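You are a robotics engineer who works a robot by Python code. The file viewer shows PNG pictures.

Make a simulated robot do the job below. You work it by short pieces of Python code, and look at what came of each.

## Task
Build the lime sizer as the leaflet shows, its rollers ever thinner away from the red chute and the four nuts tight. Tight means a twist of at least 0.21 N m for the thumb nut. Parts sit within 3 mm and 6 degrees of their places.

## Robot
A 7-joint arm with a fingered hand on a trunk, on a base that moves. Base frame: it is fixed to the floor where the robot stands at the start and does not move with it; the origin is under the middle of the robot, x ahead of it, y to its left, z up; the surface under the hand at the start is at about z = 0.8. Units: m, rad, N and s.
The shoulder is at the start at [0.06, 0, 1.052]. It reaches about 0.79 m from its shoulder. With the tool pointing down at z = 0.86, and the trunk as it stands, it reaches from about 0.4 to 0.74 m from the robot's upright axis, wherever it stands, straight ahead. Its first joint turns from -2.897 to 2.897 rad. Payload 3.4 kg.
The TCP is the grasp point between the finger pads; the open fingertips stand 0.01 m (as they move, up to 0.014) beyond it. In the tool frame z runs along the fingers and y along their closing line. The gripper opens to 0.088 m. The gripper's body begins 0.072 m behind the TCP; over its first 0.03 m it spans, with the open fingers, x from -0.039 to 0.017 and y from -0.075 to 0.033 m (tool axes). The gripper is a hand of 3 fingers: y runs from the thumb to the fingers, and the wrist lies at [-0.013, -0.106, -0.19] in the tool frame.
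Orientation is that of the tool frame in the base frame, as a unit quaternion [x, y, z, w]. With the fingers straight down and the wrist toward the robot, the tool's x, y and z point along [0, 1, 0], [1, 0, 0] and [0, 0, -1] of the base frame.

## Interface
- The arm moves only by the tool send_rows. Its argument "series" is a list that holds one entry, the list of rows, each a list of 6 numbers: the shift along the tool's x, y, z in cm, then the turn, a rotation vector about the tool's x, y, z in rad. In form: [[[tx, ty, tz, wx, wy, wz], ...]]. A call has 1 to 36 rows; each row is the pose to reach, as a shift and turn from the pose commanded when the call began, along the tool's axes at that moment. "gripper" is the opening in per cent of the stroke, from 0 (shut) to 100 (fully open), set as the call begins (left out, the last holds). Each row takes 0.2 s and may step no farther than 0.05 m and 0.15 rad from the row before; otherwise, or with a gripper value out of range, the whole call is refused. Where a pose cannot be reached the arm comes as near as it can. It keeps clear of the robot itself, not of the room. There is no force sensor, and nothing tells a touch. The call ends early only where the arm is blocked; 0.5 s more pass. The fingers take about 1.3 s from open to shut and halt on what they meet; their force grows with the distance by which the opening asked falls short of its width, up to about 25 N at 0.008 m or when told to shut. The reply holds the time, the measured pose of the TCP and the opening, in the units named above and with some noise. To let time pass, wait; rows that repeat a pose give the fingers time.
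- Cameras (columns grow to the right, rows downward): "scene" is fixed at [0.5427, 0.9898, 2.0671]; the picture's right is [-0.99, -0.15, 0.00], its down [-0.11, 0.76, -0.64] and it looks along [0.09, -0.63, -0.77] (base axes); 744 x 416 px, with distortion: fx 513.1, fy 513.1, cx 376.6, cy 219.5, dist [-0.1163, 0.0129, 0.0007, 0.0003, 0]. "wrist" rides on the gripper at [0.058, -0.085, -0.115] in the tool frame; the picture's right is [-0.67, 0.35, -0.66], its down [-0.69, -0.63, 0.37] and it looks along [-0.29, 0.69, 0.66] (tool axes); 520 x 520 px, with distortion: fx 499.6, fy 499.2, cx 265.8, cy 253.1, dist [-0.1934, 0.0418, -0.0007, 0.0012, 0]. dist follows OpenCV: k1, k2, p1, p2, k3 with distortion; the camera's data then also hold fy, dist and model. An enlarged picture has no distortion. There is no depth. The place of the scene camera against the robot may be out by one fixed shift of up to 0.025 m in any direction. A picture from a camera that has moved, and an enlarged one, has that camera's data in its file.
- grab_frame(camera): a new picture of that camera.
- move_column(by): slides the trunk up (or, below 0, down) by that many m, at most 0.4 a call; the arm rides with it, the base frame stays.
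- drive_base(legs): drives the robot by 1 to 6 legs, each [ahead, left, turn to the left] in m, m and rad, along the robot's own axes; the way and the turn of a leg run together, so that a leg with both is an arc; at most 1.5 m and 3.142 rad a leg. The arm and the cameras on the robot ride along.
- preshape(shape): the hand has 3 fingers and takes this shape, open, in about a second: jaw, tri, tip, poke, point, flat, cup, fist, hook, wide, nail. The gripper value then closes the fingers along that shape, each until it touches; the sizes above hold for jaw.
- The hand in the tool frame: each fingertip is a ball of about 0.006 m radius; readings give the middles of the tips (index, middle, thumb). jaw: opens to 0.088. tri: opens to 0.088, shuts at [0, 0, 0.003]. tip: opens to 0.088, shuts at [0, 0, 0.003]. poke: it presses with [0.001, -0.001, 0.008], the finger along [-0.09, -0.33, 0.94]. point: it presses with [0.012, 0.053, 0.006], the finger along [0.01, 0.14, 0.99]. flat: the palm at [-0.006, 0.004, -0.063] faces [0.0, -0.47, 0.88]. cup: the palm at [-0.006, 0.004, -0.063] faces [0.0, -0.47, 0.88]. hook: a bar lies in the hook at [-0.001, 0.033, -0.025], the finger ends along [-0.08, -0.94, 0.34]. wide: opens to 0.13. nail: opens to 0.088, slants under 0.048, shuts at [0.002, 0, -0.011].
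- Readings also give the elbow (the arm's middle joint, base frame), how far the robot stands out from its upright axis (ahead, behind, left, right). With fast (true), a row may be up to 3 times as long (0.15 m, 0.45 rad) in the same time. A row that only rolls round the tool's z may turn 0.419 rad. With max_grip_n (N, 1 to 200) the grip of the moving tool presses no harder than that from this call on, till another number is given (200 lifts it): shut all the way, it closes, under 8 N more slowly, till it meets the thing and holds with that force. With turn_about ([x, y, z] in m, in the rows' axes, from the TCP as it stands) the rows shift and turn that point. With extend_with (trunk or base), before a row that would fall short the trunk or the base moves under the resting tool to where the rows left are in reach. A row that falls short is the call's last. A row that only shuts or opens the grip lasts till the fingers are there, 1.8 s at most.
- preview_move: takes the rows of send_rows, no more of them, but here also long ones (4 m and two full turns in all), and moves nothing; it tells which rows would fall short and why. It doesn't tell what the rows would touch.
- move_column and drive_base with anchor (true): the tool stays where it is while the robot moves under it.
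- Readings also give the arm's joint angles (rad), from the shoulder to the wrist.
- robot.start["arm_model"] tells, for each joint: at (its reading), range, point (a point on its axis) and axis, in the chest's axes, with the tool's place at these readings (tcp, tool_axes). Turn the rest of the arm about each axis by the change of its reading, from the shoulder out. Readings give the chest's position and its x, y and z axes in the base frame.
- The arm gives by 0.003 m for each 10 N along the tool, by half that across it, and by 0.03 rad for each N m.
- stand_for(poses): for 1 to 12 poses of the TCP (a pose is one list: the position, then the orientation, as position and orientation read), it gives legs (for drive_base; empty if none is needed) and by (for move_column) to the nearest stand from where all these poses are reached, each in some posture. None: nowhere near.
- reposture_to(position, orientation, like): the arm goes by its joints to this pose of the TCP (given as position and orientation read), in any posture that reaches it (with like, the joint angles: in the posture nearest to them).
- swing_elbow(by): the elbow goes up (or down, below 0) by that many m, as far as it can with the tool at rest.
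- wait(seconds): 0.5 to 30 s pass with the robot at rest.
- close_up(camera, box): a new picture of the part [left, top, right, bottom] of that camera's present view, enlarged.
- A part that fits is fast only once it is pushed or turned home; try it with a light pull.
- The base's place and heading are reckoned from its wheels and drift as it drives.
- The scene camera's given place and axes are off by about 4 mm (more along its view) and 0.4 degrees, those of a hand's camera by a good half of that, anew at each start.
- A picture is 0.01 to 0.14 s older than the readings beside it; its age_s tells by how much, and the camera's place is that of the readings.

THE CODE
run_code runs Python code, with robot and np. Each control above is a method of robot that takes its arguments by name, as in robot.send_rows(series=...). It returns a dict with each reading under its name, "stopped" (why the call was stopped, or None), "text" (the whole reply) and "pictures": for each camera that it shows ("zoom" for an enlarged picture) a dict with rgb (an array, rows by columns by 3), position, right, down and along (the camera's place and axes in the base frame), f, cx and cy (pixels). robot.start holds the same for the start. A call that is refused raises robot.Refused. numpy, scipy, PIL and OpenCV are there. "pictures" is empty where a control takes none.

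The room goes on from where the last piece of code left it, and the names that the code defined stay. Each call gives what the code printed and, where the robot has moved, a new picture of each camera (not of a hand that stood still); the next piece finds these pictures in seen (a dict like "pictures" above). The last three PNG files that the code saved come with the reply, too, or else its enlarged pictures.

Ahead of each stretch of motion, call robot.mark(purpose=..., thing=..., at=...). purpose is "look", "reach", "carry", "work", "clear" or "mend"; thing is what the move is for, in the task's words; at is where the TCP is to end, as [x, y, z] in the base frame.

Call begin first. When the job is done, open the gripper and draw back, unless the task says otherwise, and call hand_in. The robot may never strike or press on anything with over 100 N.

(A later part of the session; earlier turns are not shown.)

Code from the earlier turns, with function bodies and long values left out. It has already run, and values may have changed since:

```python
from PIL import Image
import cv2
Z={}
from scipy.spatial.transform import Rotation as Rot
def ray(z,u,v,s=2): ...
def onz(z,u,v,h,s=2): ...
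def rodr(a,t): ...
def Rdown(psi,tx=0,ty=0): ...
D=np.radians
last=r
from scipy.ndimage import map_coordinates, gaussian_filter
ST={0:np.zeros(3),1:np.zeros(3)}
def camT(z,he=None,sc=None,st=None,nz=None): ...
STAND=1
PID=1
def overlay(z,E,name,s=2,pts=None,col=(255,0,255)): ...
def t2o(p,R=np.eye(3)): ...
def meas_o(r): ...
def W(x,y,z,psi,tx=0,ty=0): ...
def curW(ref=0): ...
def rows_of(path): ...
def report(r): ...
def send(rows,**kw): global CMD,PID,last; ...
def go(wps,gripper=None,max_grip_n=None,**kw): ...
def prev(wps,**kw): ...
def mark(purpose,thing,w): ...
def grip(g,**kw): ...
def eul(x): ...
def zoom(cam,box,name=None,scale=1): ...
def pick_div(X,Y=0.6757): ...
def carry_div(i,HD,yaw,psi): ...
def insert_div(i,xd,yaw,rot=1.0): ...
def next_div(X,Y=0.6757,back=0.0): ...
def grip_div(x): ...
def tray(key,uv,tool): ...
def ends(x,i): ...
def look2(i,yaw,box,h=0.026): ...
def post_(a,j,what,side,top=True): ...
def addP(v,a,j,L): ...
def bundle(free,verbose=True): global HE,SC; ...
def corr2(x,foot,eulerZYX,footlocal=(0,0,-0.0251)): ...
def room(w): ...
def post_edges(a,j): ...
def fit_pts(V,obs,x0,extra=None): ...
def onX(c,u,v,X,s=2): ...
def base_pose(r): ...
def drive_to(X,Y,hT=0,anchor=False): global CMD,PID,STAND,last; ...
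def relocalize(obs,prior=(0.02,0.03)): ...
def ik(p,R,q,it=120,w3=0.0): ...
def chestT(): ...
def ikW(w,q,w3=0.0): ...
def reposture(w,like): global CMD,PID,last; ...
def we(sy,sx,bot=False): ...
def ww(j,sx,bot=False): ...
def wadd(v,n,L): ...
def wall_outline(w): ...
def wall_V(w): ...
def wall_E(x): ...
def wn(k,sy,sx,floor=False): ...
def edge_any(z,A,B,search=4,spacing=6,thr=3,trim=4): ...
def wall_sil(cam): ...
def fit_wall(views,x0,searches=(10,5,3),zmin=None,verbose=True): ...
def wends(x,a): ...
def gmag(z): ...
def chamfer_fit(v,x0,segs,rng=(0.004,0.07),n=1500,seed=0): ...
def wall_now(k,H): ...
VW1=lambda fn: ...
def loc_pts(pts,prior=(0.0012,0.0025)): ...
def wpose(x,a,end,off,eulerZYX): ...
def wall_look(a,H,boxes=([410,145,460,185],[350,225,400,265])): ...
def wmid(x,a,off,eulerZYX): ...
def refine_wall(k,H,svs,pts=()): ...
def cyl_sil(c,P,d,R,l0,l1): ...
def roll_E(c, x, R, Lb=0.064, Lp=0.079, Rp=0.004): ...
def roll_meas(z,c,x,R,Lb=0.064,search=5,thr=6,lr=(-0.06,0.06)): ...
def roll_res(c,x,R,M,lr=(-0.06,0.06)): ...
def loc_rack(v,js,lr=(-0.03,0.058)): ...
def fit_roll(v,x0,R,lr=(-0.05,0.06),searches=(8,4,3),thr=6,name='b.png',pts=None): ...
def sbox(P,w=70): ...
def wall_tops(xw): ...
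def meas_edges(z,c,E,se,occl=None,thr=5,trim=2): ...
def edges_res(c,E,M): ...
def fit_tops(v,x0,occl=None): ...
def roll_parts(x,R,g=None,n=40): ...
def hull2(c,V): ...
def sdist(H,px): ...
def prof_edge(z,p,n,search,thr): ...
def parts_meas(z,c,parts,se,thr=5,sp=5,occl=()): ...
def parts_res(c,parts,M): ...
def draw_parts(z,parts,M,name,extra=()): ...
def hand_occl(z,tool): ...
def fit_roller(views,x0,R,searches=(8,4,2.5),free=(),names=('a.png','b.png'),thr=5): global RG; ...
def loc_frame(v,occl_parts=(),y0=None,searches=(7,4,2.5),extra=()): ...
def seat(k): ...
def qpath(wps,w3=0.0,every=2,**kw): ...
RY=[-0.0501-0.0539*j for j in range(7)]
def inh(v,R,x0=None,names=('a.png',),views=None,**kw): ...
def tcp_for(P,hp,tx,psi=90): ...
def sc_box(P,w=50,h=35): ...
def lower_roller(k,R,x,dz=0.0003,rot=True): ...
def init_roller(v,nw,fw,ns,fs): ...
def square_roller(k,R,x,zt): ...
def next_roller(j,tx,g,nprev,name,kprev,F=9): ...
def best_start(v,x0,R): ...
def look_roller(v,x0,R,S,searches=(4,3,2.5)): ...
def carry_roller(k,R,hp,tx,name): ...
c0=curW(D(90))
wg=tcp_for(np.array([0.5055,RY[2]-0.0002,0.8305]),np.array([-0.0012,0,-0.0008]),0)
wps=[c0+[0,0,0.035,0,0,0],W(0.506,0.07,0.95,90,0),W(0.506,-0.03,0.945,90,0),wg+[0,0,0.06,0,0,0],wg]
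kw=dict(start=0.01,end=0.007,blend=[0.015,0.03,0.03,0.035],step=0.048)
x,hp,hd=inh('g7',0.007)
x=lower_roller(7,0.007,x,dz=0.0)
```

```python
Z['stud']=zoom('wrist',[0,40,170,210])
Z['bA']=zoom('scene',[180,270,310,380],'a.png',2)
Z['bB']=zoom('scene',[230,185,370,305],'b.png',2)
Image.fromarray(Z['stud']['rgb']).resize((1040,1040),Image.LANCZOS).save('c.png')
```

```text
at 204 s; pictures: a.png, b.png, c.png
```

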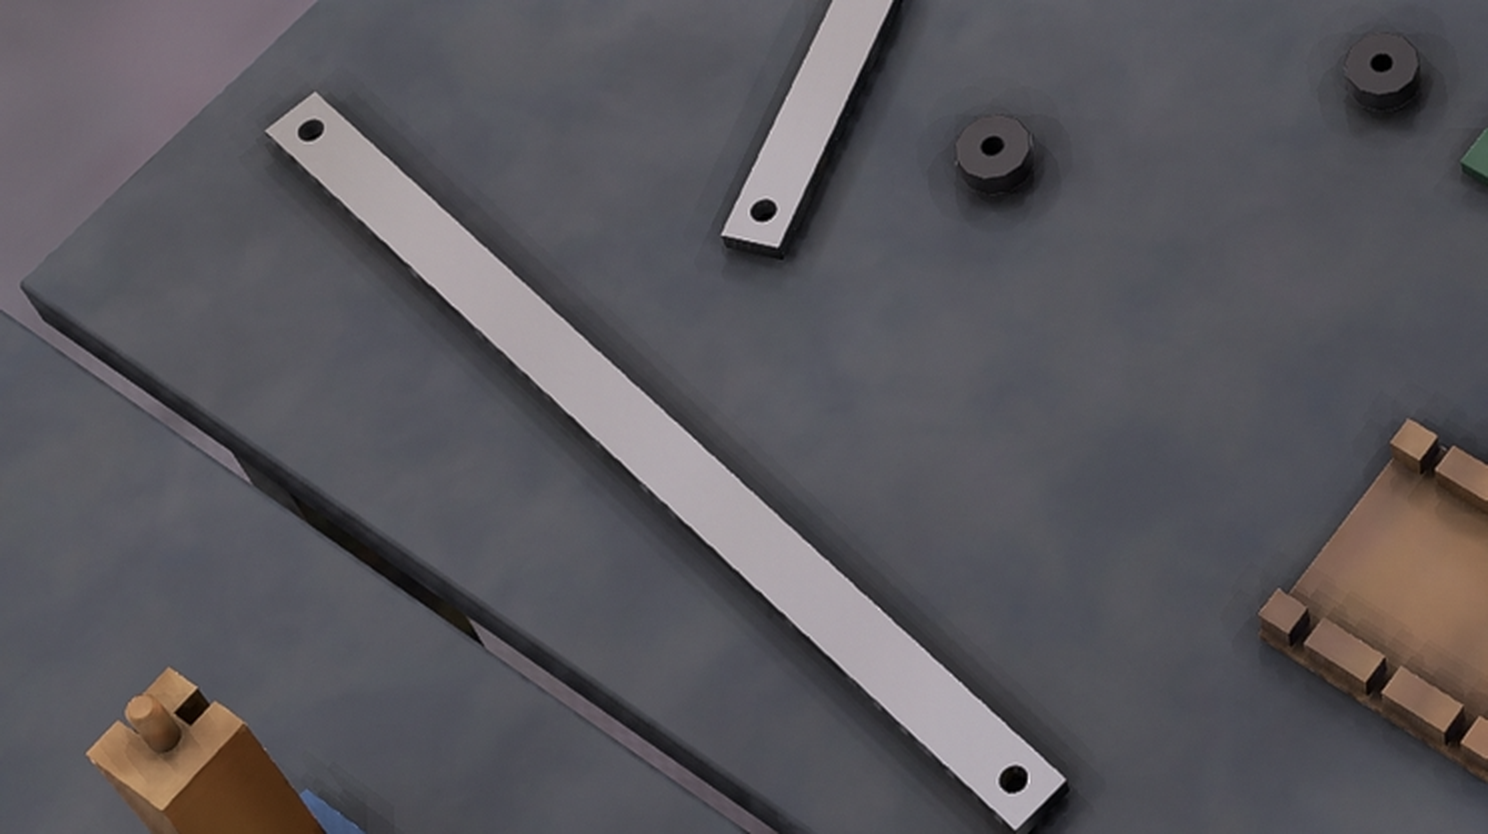

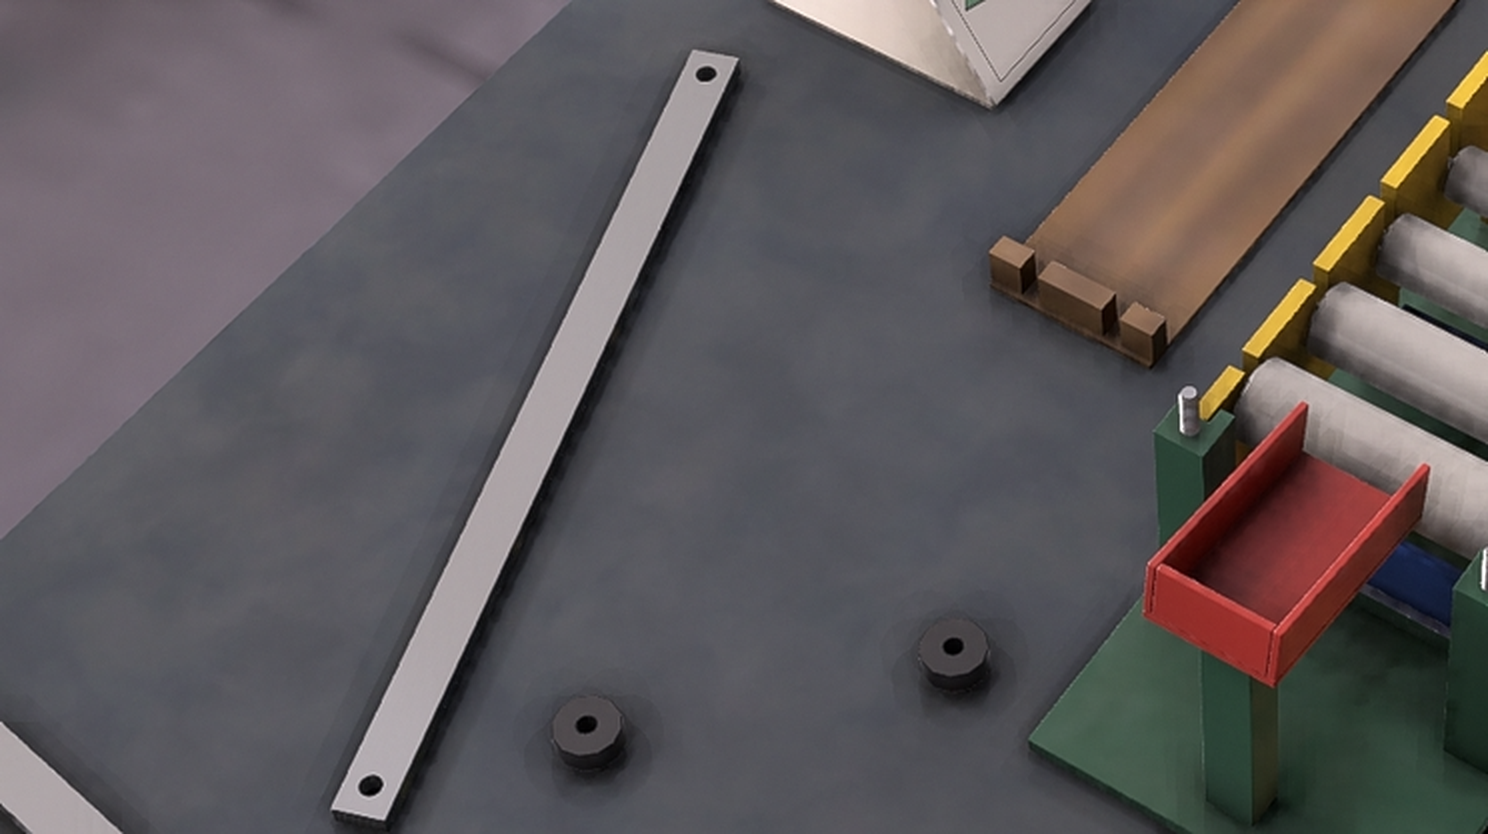

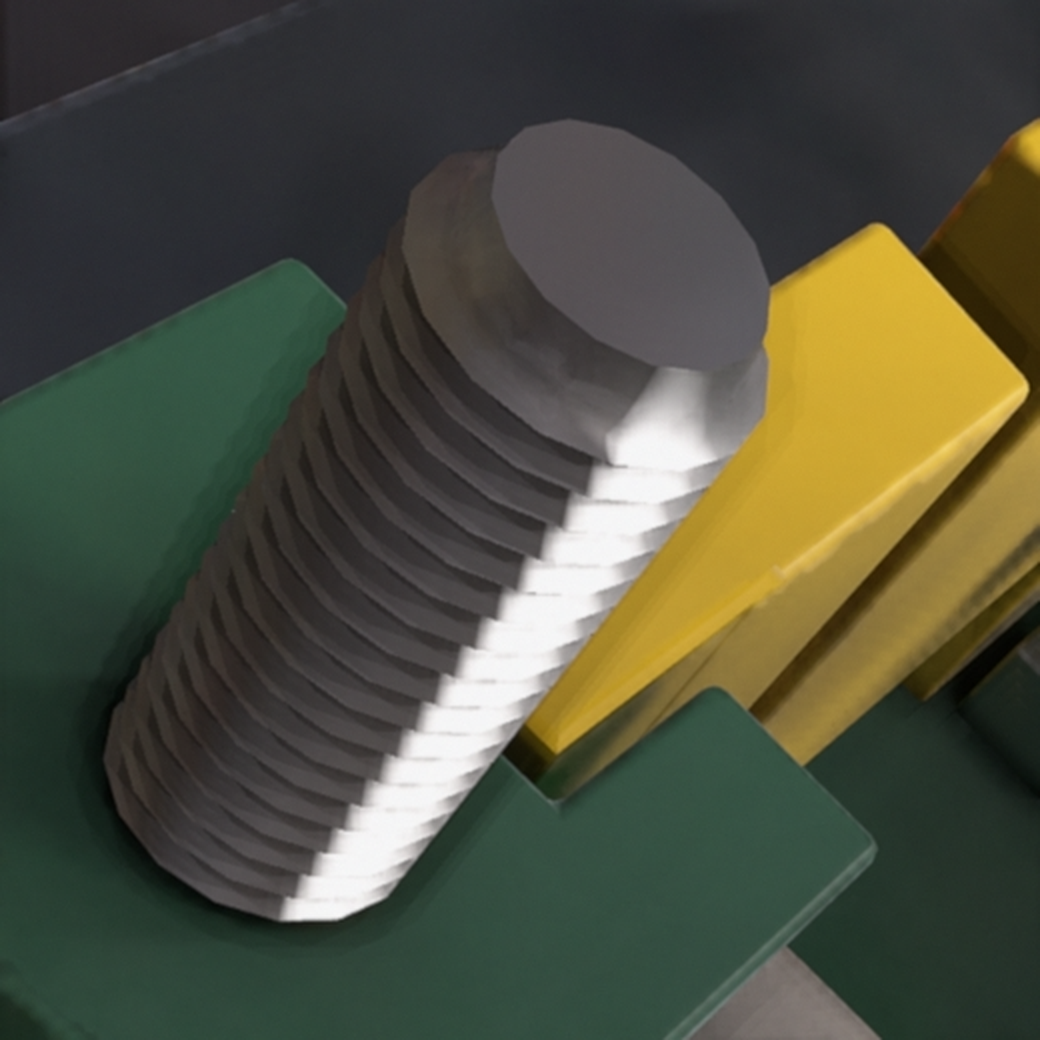

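```python
cA=camT(Z['bA']); cB=camT(Z['bB'])
for h in (0.812,0.813,0.814):
    A1=onz(cA,310.5,130,h); A2=onz(cA,1013.5,778.5,h); B1=onz(cB,371,785,h); B2=onz(cB,706,73.5,h)
    print(h,A1,A2,np.linalg.norm(A1-A2),B1,B2,np.linalg.norm(B1-B2))
h=0.813
cs=[onz(cA,*p,h) for p in [(265,132),(316,92),(1066,780),(1016,829)]]; print(cs,[np.linalg.norm(cs[i]-cs[(i+1)%4]) for i in range(4)])
cs=[onz(cB,*p,h) for p in [(332,809),(387,820),(739,58),(693,50)]]; print(cs,[np.linalg.norm(cs[i]-cs[(i+1)%4]) for i in range(4)])
# thickness from bar B's end
P=onz(cA,722,235,h); o,d=ray(cA,724,247); t=np.linalg.lstsq(np.c_[d,[0,0,1]],P-o,rcond=None)[0]; print('thick',t[1])
for nm,c,uv in [('n1',cA,(992,145)),('n2',cA,(1381,62)),('n3',camT(Z['s7s']),(508,75)),('n4',camT(Z['s7s']),(266,14))]: print(nm,onz(c,*uv,0.822))
Z['bBe']=zoom('scene',[245,283,300,303],'a.png',2)
Z['nz34']=zoom('scene',[395,145,435,175],'b.png',2)
```

```text
0.812 [0.986  0.7586 0.812 ] [0.5826 0.8145 0.812 ] 0.4071967164802633 [0.8107 0.6897 0.812 ] [0.9424 0.3048 0.812 ] 0.4067122231038667
0.813 [0.9853 0.7589 0.813 ] [0.5822 0.8148 0.813 ] 0.40687277711587655 [0.8102 0.69   0.813 ] [0.9417 0.3055 0.813 ] 0.40638866917106625
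0.814 [0.9845 0.7592 0.814 ] [0.5818 0.815  0.814 ] 0.4065488377514894 [0.8096 0.6903 0.814 ] [0.941  0.3061 0.814 ] 0.4060651152382657
[array([0.9997, 0.7692, 0.813 ]), array([0.9965, 0.7452, 0.813 ]), array([0.5665, 0.8053, 0.813 ]), array([0.5699, 0.8283, 0.813 ])] [np.float64(0.024231767701976055), np.float64(0.43422513729405204), np.float64(0.02323687323562895), np.float64(0.43380842275066306)]
[array([0.816 , 0.7071, 0.813 ]), array([0.7935, 0.6989, 0.813 ]), array([0.9346, 0.2889, 0.813 ]), array([0.9567, 0.2968, 0.813 ])] [np.float64(0.023905117902171334), np.float64(0.4335245954657317), np.float64(0.023455966240026868), np.float64(0.4337852162855983)]
thick 0.008258623268218693
n1 [0.7498 0.6232 0.822 ]
n2 [0.6446 0.5106 0.822 ]
n3 [ 0.6637 -0.0968  0.822 ]
n4 [ 0.7382 -0.0809  0.822 ]
at 204 s; pictures: a.png, b.png
```

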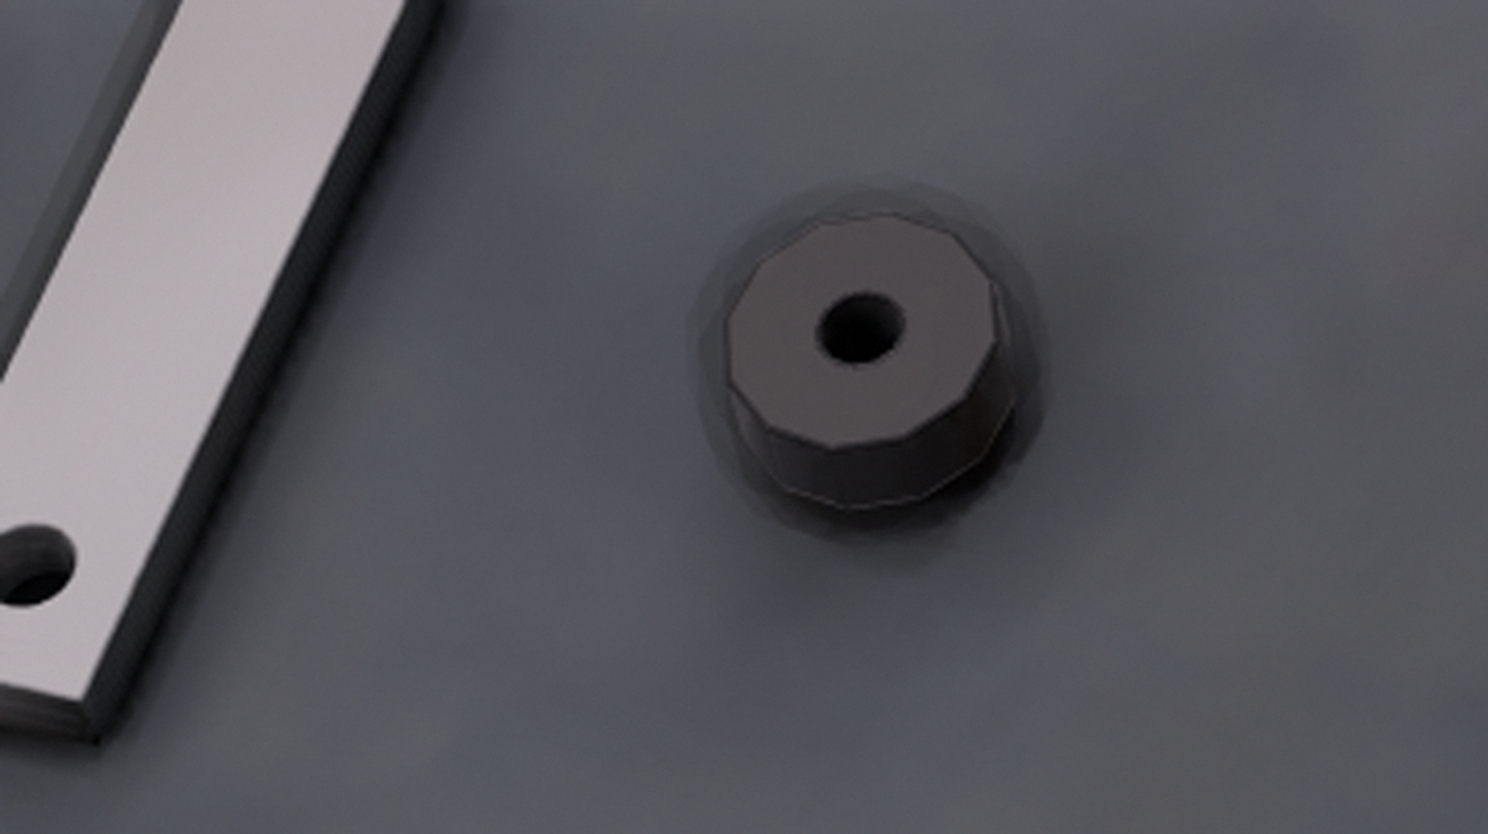

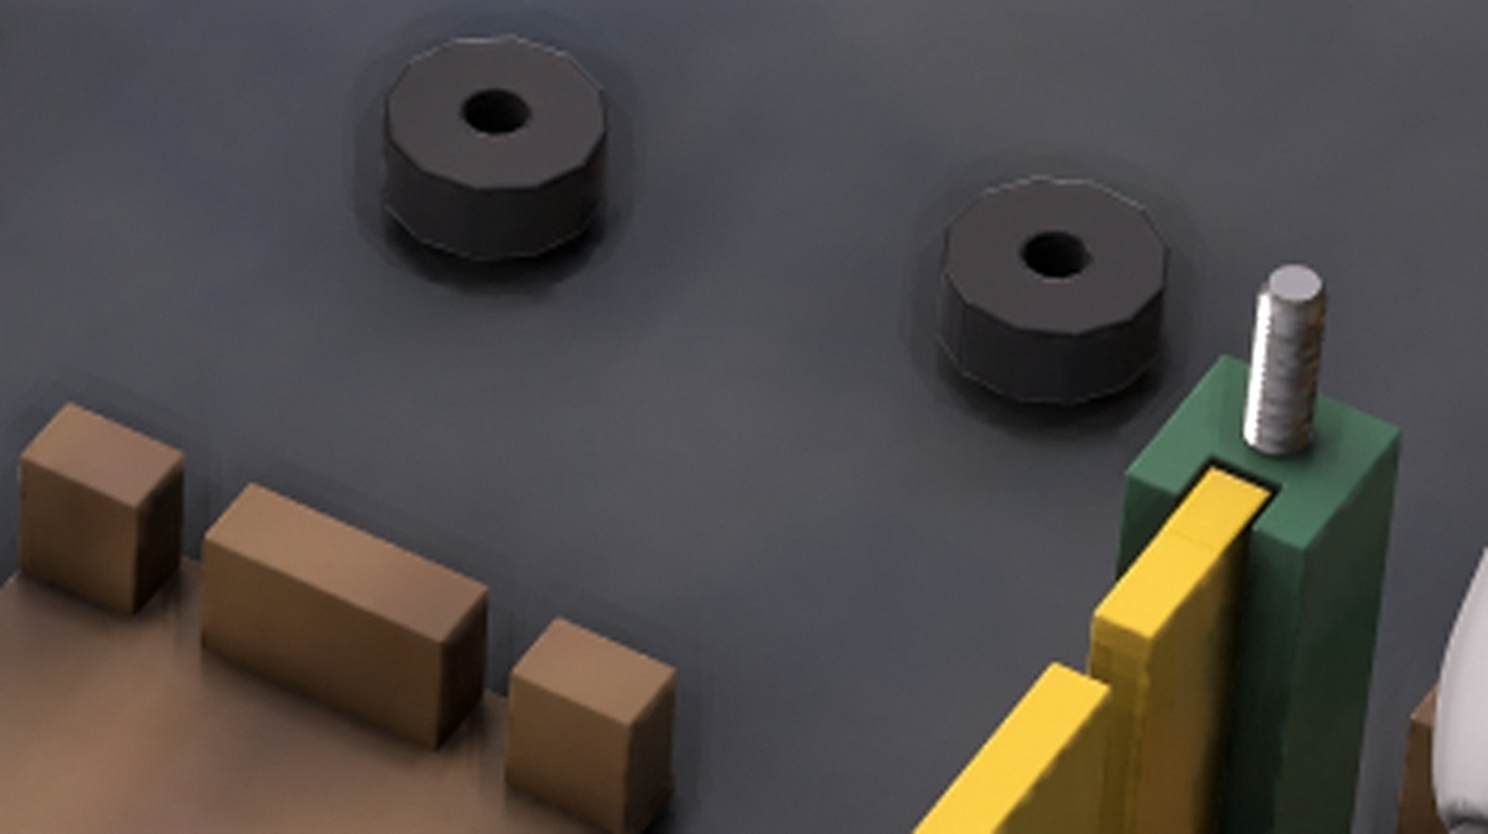

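```python
AM=robot.start['arm_model']; print(AM['range'])
def pose_list(w):
    p,R=t2o(w[:3],Rdown(*w[3:])); return [float(v) for v in np.r_[p,Rot.from_matrix(R).as_quat()]]
BA=dict(c=np.array([0.7838,0.7868]),psi=82.1); BB=dict(c=np.array([0.876,0.4977]),psi=18.9)
r=robot.stand_for(poses=[pose_list(w) for w in [W(*BA['c'],0.813,82.1),W(*BB['c'],0.813,18.9),W(0.436,0.2264,0.94,0),W(0.576,0.2264,0.94,0),W(0.75,0.623,0.816,10)]]); print(r['text'])
```

```text
[[-2.86234, 2.86234], [-1.46608, 2.05949], [-2.56563, 2.56563], [0.03491, 2.56563], [-2.86234, 2.86234], [-2.00713, 2.00713], [-3.00197, 3.00197]]
legs: [[0.225, 0.525, 0.0]]
by: -0.2
at 204 s; pictures: scene, wrist
```

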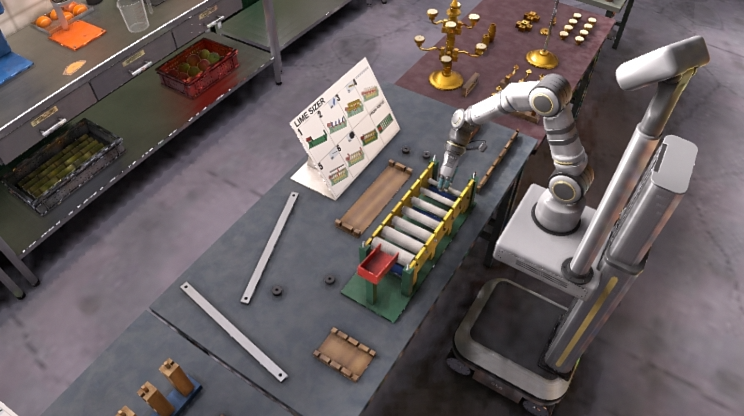

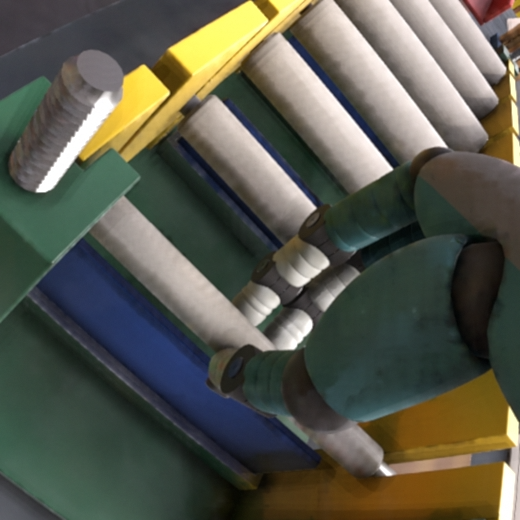

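```python
bp=np.array(base_pose(last)); print(bp)
def pvs(wps,stand):
    sh=np.r_[np.array(stand)-bp[:2],0,0,0,0]; c=curW(wps[0][3]); P=[]; a=c
    for w in wps:
        w=w-sh; n=int(np.ceil(np.linalg.norm(w[3:]-a[3:])/2.5)); n=max(n,1)
        P+=[a+(w-a)*(i+1)/n for i in range(n)]; a=w
    t=robot.preview_move(series=[rows_of(P)])['text']; print(len(P),t.split('\nfingertips')[0])
S3=(0.165,0.53)
pvs([W(0.60,0.62,1.0,85),W(*BA['c'],0.87,82.1),W(*BA['c'],0.812,82.1),W(0.77,0.78,1.01,82),W(0.6,0.4,1.02,30),W(0.436,0.2264,0.98,0),W(0.436,0.2264,0.935,0)],S3)
pvs([W(0.60,0.62,1.0,85),W(0.6,0.4,1.02,0),W(*BB['c'],0.87,18.9),W(*BB['c'],0.812,18.9),W(0.8,0.5,1.0,15),W(0.576,0.2264,0.98,0),W(0.576,0.2264,0.935,0)],S3)
q=np.array(last['joint angles'])
for w in [W(*BA['c'],0.812,82.1),W(*BB['c'],0.812,18.9),W(0.436,0.2264,0.935,0),W(0.576,0.2264,0.935,0)]:
    o=ikW(w-np.r_[np.array(S3)-bp[:2],0,0,0,0],[0,0.5,0,1.5,0,1,-w[3]]); print(o[0].round(2),round(o[1],4))
```

```text
[ 0.1052  0.0051 -0.0001]
7 would fall short: row 3, 4 (row 3: the arm is stretched; short by 0.058 m and 0.0 rad; another posture of the arm reaches the last pose; with extend_with the robot looks for a place from which the rows are in reach)
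7 every row is in reach
[-0.27  1.46  0.    0.36  0.65  1.13 -1.39] 0.0048
[ 0.13  1.29  0.    0.69  0.47  0.63 -0.77] 0.0
[ 1.25  0.15  0.    2.14  0.88  0.84 -1.85] 0.0
[ 0.91  0.37  0.    1.84  0.84  0.69 -1.51] 0.0
at 204 s; pictures: scene, wrist
```

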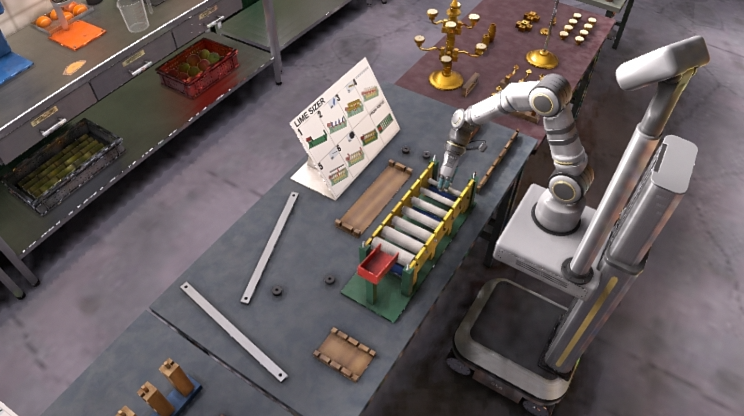

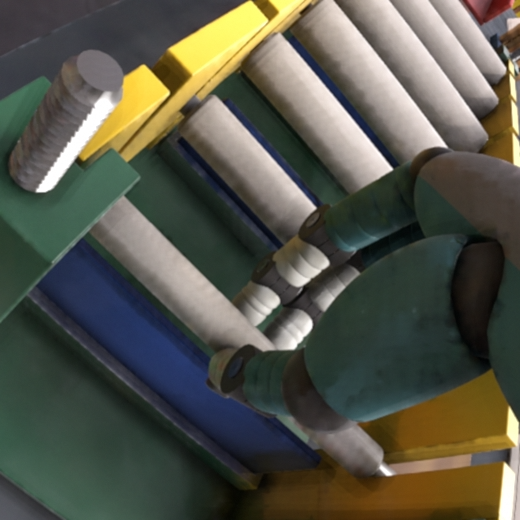

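```python
Z['plat']=zoom('scene',[420,180,660,410],'a.png',2)
Z['leg']=zoom('scene',[300,300,480,416],'b.png',2)
```

```text
at 204 s; pictures: a.png, b.png
```

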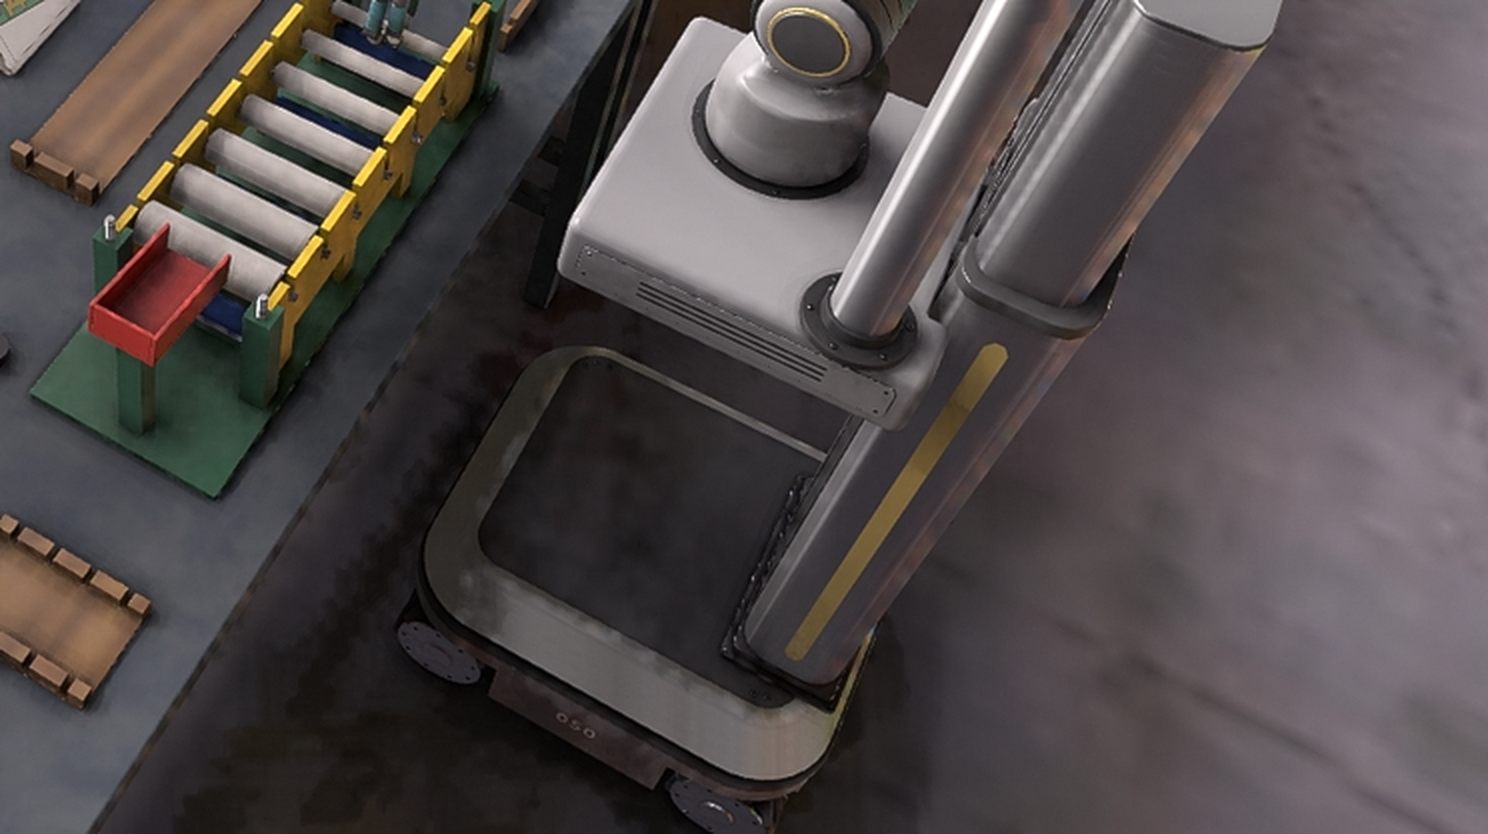

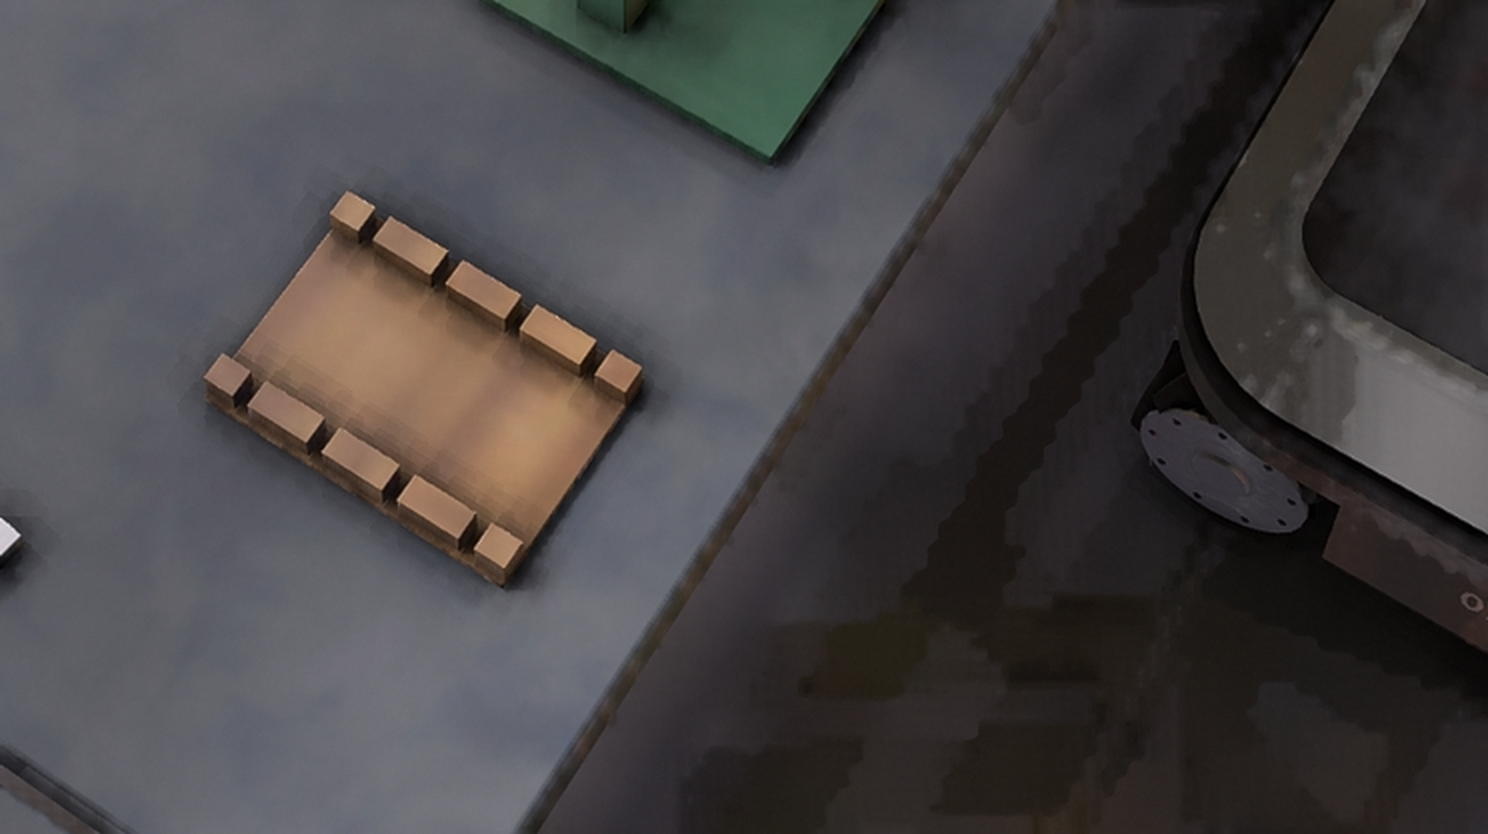

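```python
c=camT(Z['plat'])
for nm,uv in [('FL',(568,226)),('FR',(697,18)),('RL',(925,385)),('ring c',(782,120))]: print(nm,onz(c,*uv,0.898))
P=onz(c,572,232,0.893)
def onY(c,u,v,Y):
    o,d=ray(c,u,v); return o+d*(Y-o[1])/d[1]
print(P,onY(c,562,274,P[1]),onY(c,890,430,P[1]))
print('leg foot',onz(c,524,300,0),onz(c,546,308,0),onz(c,560,285,0))
print('base', onz(c,424,560,0.15),onz(c,400,625,0.06),onz(c,440,650,0.05))
Z['leg2']=zoom('scene',[380,340,520,416],'b.png',2)
im=Z['leg2']['rgb'].astype(float); Image.fromarray((255*(im/255)**0.5).astype(np.uint8)).resize((1488,832)).save('b.png')
E=[]
for X,Y in[(0.377,0.80),(0.42,0.80),(0.377,0.843),(0.42,0.843)]: E.append((np.array([X,Y,0]),np.array([X,Y,0.76])))
s=dict(seen['scene']); s['cam']='scene'; s['rgb']=(255*(s['rgb']/255.)**0.6).astype(np.uint8); overlay(s,E,'a.png')
```

```text
FL [0.2779 0.1962 0.898 ]
FR [ 0.277  -0.0856  0.898 ]
RL [-0.0174  0.1894  0.898 ]
ring c [ 0.169  -0.0097  0.898 ]
[0.2734 0.1962 0.893 ] [0.2713 0.1962 0.8346] [-0.0124  0.1962  0.8354]
leg foot [ 0.421  -0.3566  0.    ] [ 0.3891 -0.3609  0.    ] [ 0.3889 -0.4078  0.    ]
base [0.3379 0.152  0.15  ] [0.335  0.1981 0.06  ] [0.2812 0.1959 0.05  ]
at 204 s; pictures: b.png, a.png
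```

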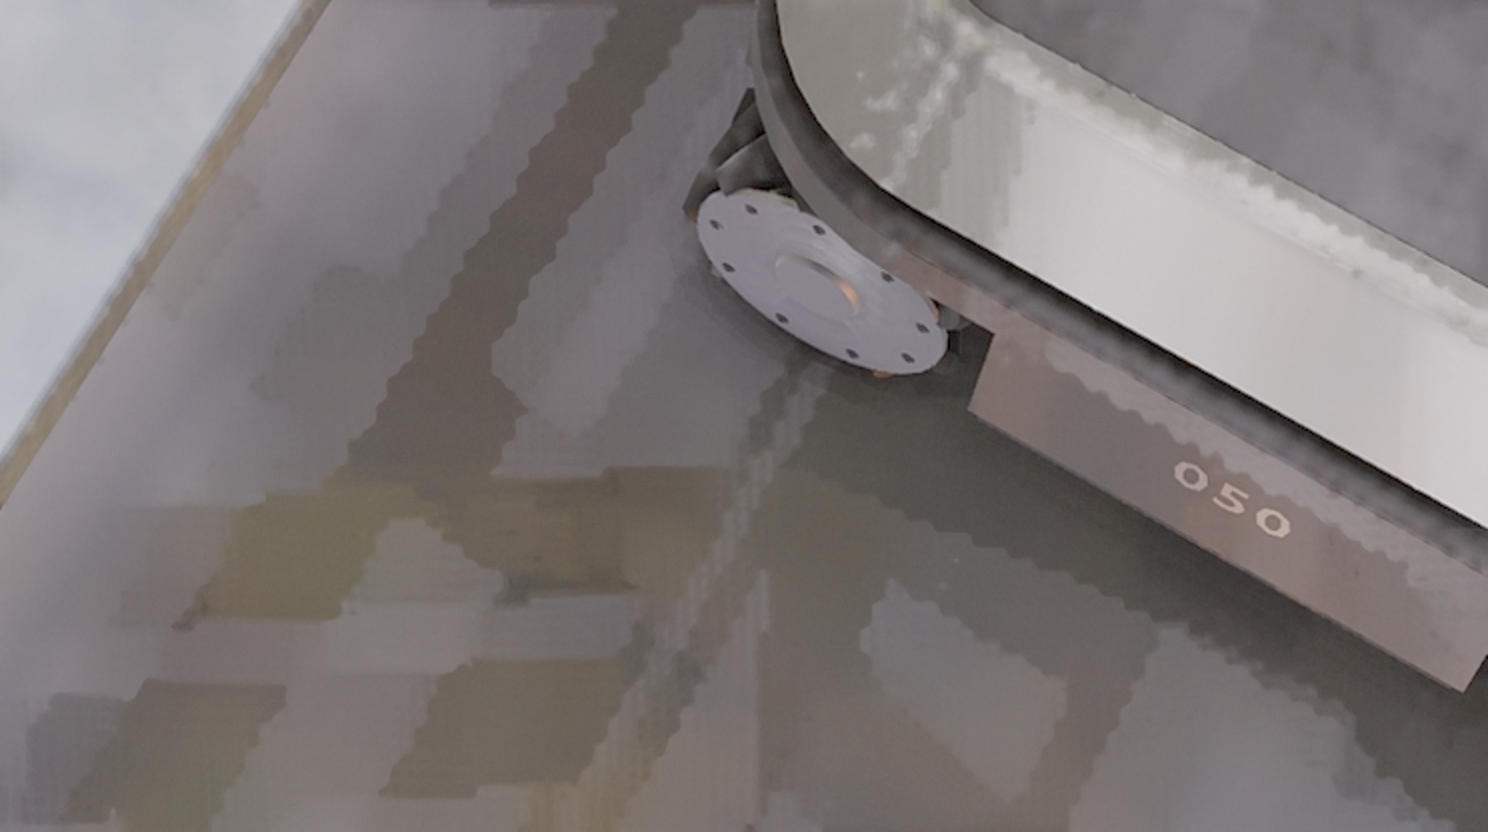

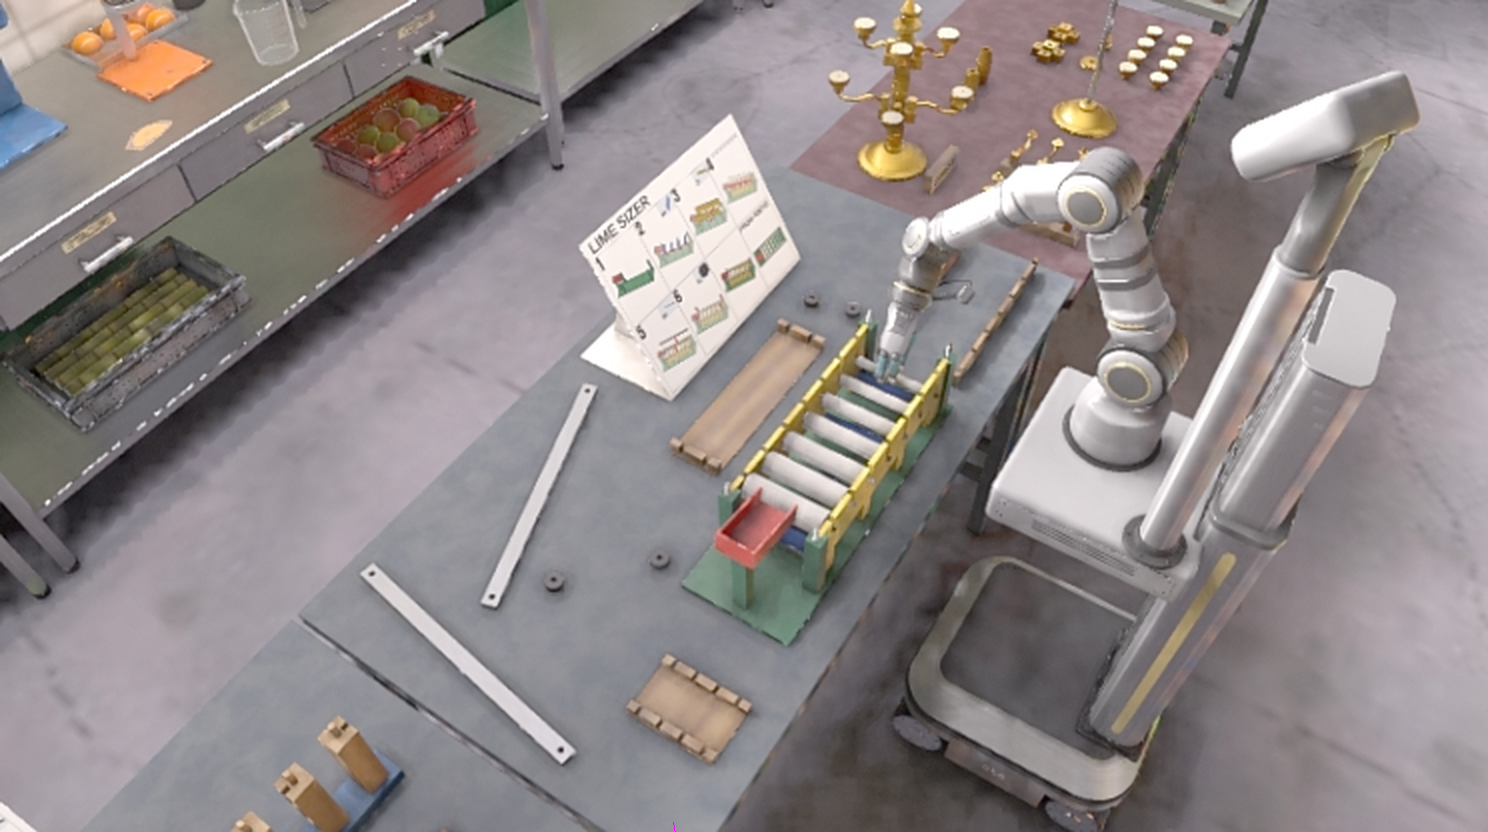

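```python
c0=curW(D(90))
wps=[c0+[0,0,0.07,0,0,0],W(0.58,0.16,0.98,82.1,0)]
mark('clear','thinnest roller (14 mm)',wps[0])
grip(36)
mark('reach','first grey bar',W(*BA['c'],0.813,82.1))
go(wps,start=0.01,end=0.02,blend=0.03)
r=robot.move_column(by=0.04); last=r; PID+=1; CMD=list(meas_o(r)); report(r)
r=drive_to(0.205,0.53,0)
Z['d3']=zoom('wrist',[0,0,520,520],'a.png',2); Z['d3s']=zoom('scene',[330,150,520,300],'b.png',2)
```

```text
t 205.7 stopped None meas [0.5044 0.064  0.8819] [91.02  0.22 -0.05] cmd [0.5039 0.0638 0.8815] [90.99  0.   -0.  ] gap 0.031 q [0.058, 0.365, -0.07, 2.054, 0.812, 1.007, -2.258] trunk 0.066
7 rows
t 207.7 stopped None meas [0.5807 0.1595 0.9802] [82.26  0.    0.  ] cmd [0.58 0.16 0.98] [82.1 -0.  -0. ] gap 0.0316 q [-0.122, 0.365, 0.003, 1.681, 0.738, 1.04, -1.674] trunk 0.066
t 208.8 stopped None meas [0.5818 0.1597 1.0197] [82.26  0.    0.  ] cmd [0.5818 0.1597 1.0197] [82.26  0.    0.  ] gap 0.0316 q [-0.162, 0.368, -0.044, 1.679, 0.756, 1.049, -1.686] trunk 0.026
time_s: 212.2
position: [0.9044, 0.3315, 1.0206]
orientation: [0.281, 0.96, 0.0, 0.0]
finger_gap: 0.0316
shape: jaw
fingertips: [[0.005, 0.0202, 0.003], [-0.0092, 0.0211, 0.0026], [0.0003, -0.0218, 0.0024]]
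joint angles: [-0.162, 0.368, -0.044, 1.679, 0.756, 1.049, -1.686]
elbow: [0.5811, 0.3241, 1.3245]
trunk travel left (down, up): [-0.565, 0.025]
robot x, y, heading: [0.4027, 0.3842, -0.432]
stands out: [0.522, 0.268, 0.279, 0.276]
chest position: [0.406, 0.3869, 1.0916]
chest axes: [[0.9083, -0.4182, 0.0002], [0.4182, 0.9083, -0.0008], [0.0002, 0.0008, 1.0]]
(np.float64(0.20252581377928836), np.float64(0.5210759199196895), np.float64(0.004896846069286971))
t 212.2 stopped None meas [0.6794 0.6856 1.0206] [82.4  0.   0. ] cmd [0.6794 0.6856 1.0206] [82.4  0.   0. ] gap 0.0316 q [-0.162, 0.368, -0.044, 1.679, 0.756, 1.049, -1.686] trunk 0.025
cam in tool [ 0.0597 -0.0843 -0.1148] [ 0.0007 -0.0008  0.0006]
at 212 s; pictures: scene, wrist, a.png, b.png
```

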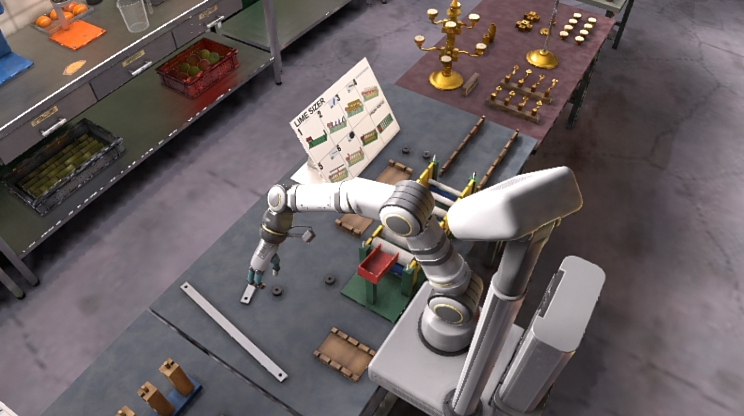

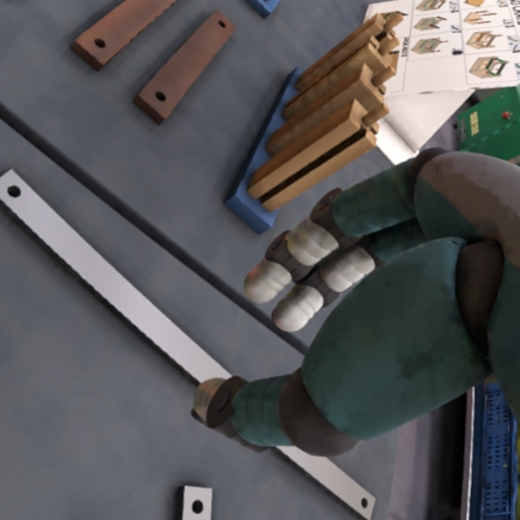

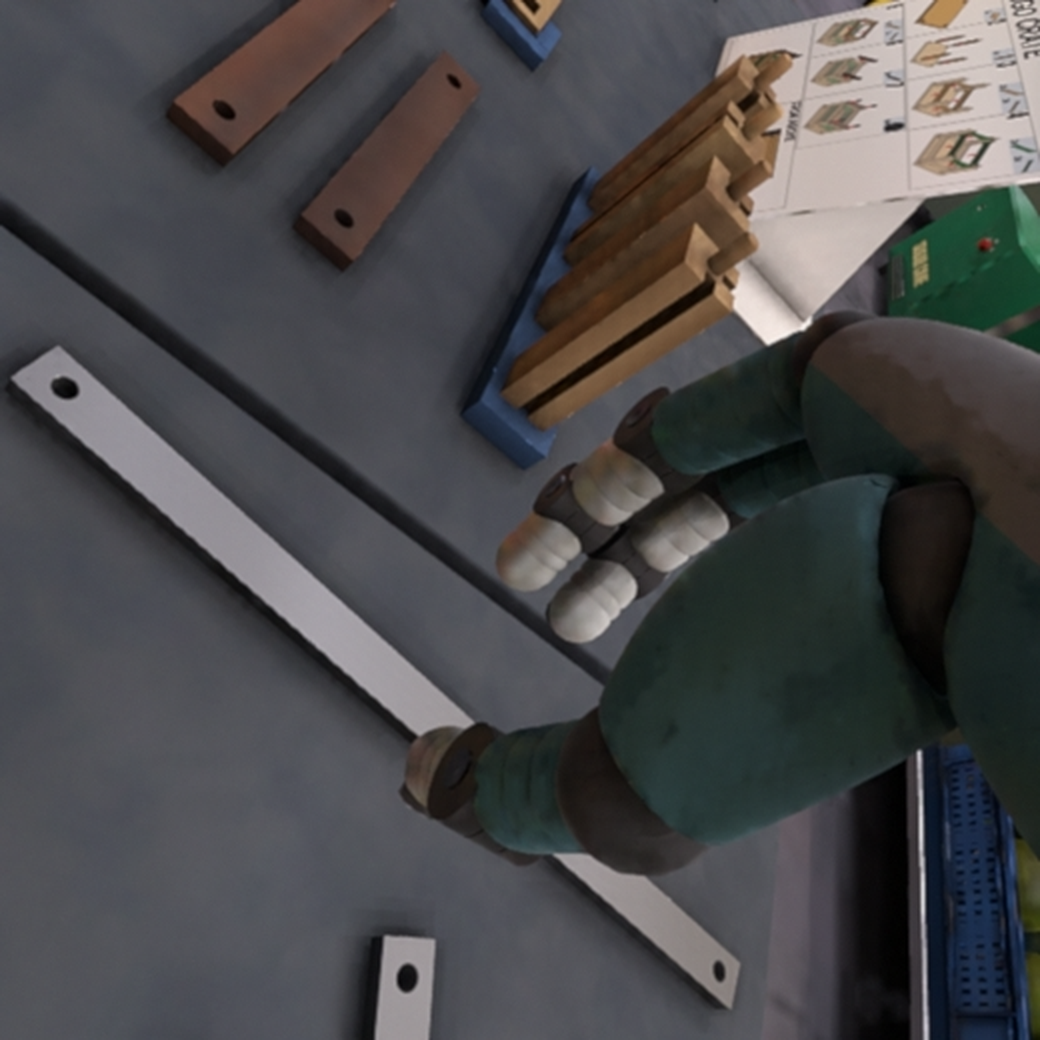

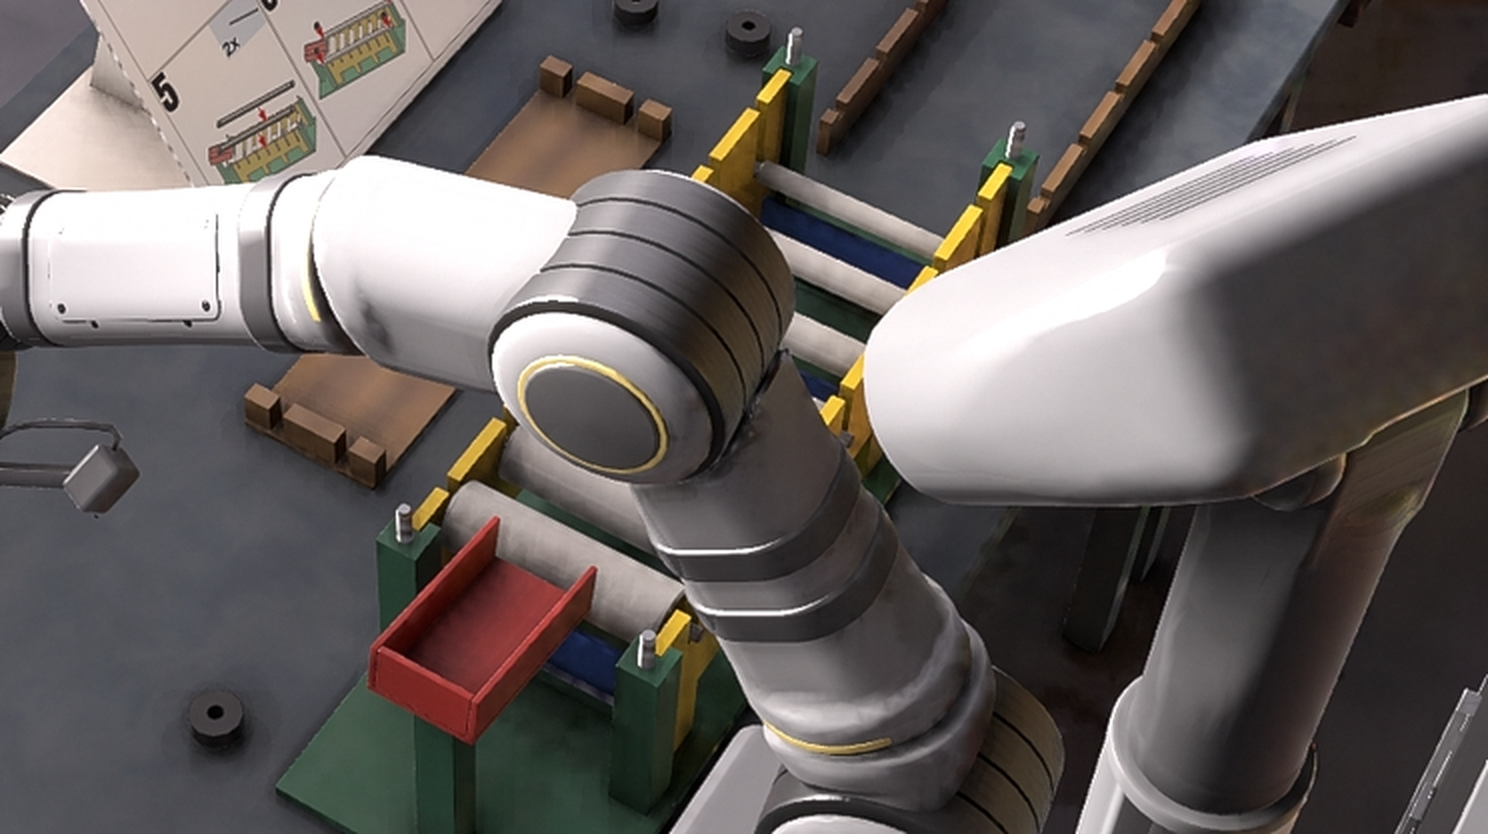

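```python
def hole_c(z,uv,r=25,dark=True):
    """centre (2x px) of a dark hole in a lighter face, by an ellipse fit"""
    im=z['rgb'].astype(float).mean(2); p=(np.array(uv,float)+0.5)/2-0.5; r=r/2
    for it in range(2):
        pts=[]
        for a in np.linspace(0,2*np.pi,48,endpoint=False):
            d=np.array([np.cos(a),np.sin(a)]); s=np.arange(0,r,0.1); pr=map_coordinates(im,(p+s[:,None]*d)[:,::-1].T,order=1)
            g=pr[12:]-pr[:-12]; i=int(np.argmax(g)); pts.append(p+d*s[6+i])
        pts=np.array(pts,np.float32); e=cv2.fitEllipse(pts)
        for _ in range(2):
            c0=np.array(e[0]); Rr=rodr(np.array([0,0,1.]),np.radians(e[2]))[:2,:2]; q=(pts-c0)@Rr/(np.array(e[1])/2); res=np.abs(np.linalg.norm(q,axis=1)-1); e=cv2.fitEllipse(pts[res<=np.percentile(res,75)])
        p=np.array(e[0])
    return (p+0.5)*2-0.5,np.array(e[1])*2
uA1,sA=hole_c(Z['bA'],(310.5,130),20); uA2,sA2=hole_c(Z['bA'],(1013.5,778.5),22); uB1,sB=hole_c(Z['bB'],(371,785),18); uB2,_=hole_c(Z['bB'],(706,73.5),16)
h=0.8132; A1=onz(cA,*uA1,h); A2=onz(cA,*uA2,h); B1=onz(cB,*uB1,h); B2=onz(cB,*uB2,h); print(A1,A2,B1,B2,np.linalg.norm(A1-A2),np.linalg.norm(B1-B2))
print('hole dia',sA2.max()/2/cA['f']*((A2-cA['position'])@cA['along']),sB.max()/2/cB['f']*((B1-cB['position'])@cB['along']))
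obs=[('d3',A2,hole_c(Z['d3'],(64,386),20)[0]),('d3',A1,hole_c(Z['d3'],(719,971),13)[0]),('d3',B1,hole_c(Z['d3'],(408,976),18)[0])]; print([o[2] for o in obs])
ST[STAND][1]+=0.003
relocalize(obs); print(curW(D(82))[:3],np.degrees(curW(D(82))[3:]),base_pose(last))
```

```text
[0.9851 0.759  0.8132] [0.5821 0.815  0.8132] [0.8102 0.6904 0.8132] [0.9417 0.3058 0.8132] 0.4068873871882388 0.4064687810977528
hole dia 0.010260418540280165 0.010435984404689059
[array([ 64.5632, 387.6955]), array([718.9768, 971.0417]), array([407.0824, 977.5033])]
stand [-0.0027  0.0121  0.0129] -> [0.0013 0.0117 0.017 ] nz [ 0.     -0.      0.0003  0.     -0.0005  0.    ] res [-0.2 -0.   0.5  0.3  0.  -0.3]
[0.6815 0.689  1.0206] [82.6379  0.      0.    ] (np.float64(0.20529133270570518), np.float64(0.5224967451537326), np.float64(0.009014025423052375))
at 212 s; pictures: none, as the robot has not moved
```

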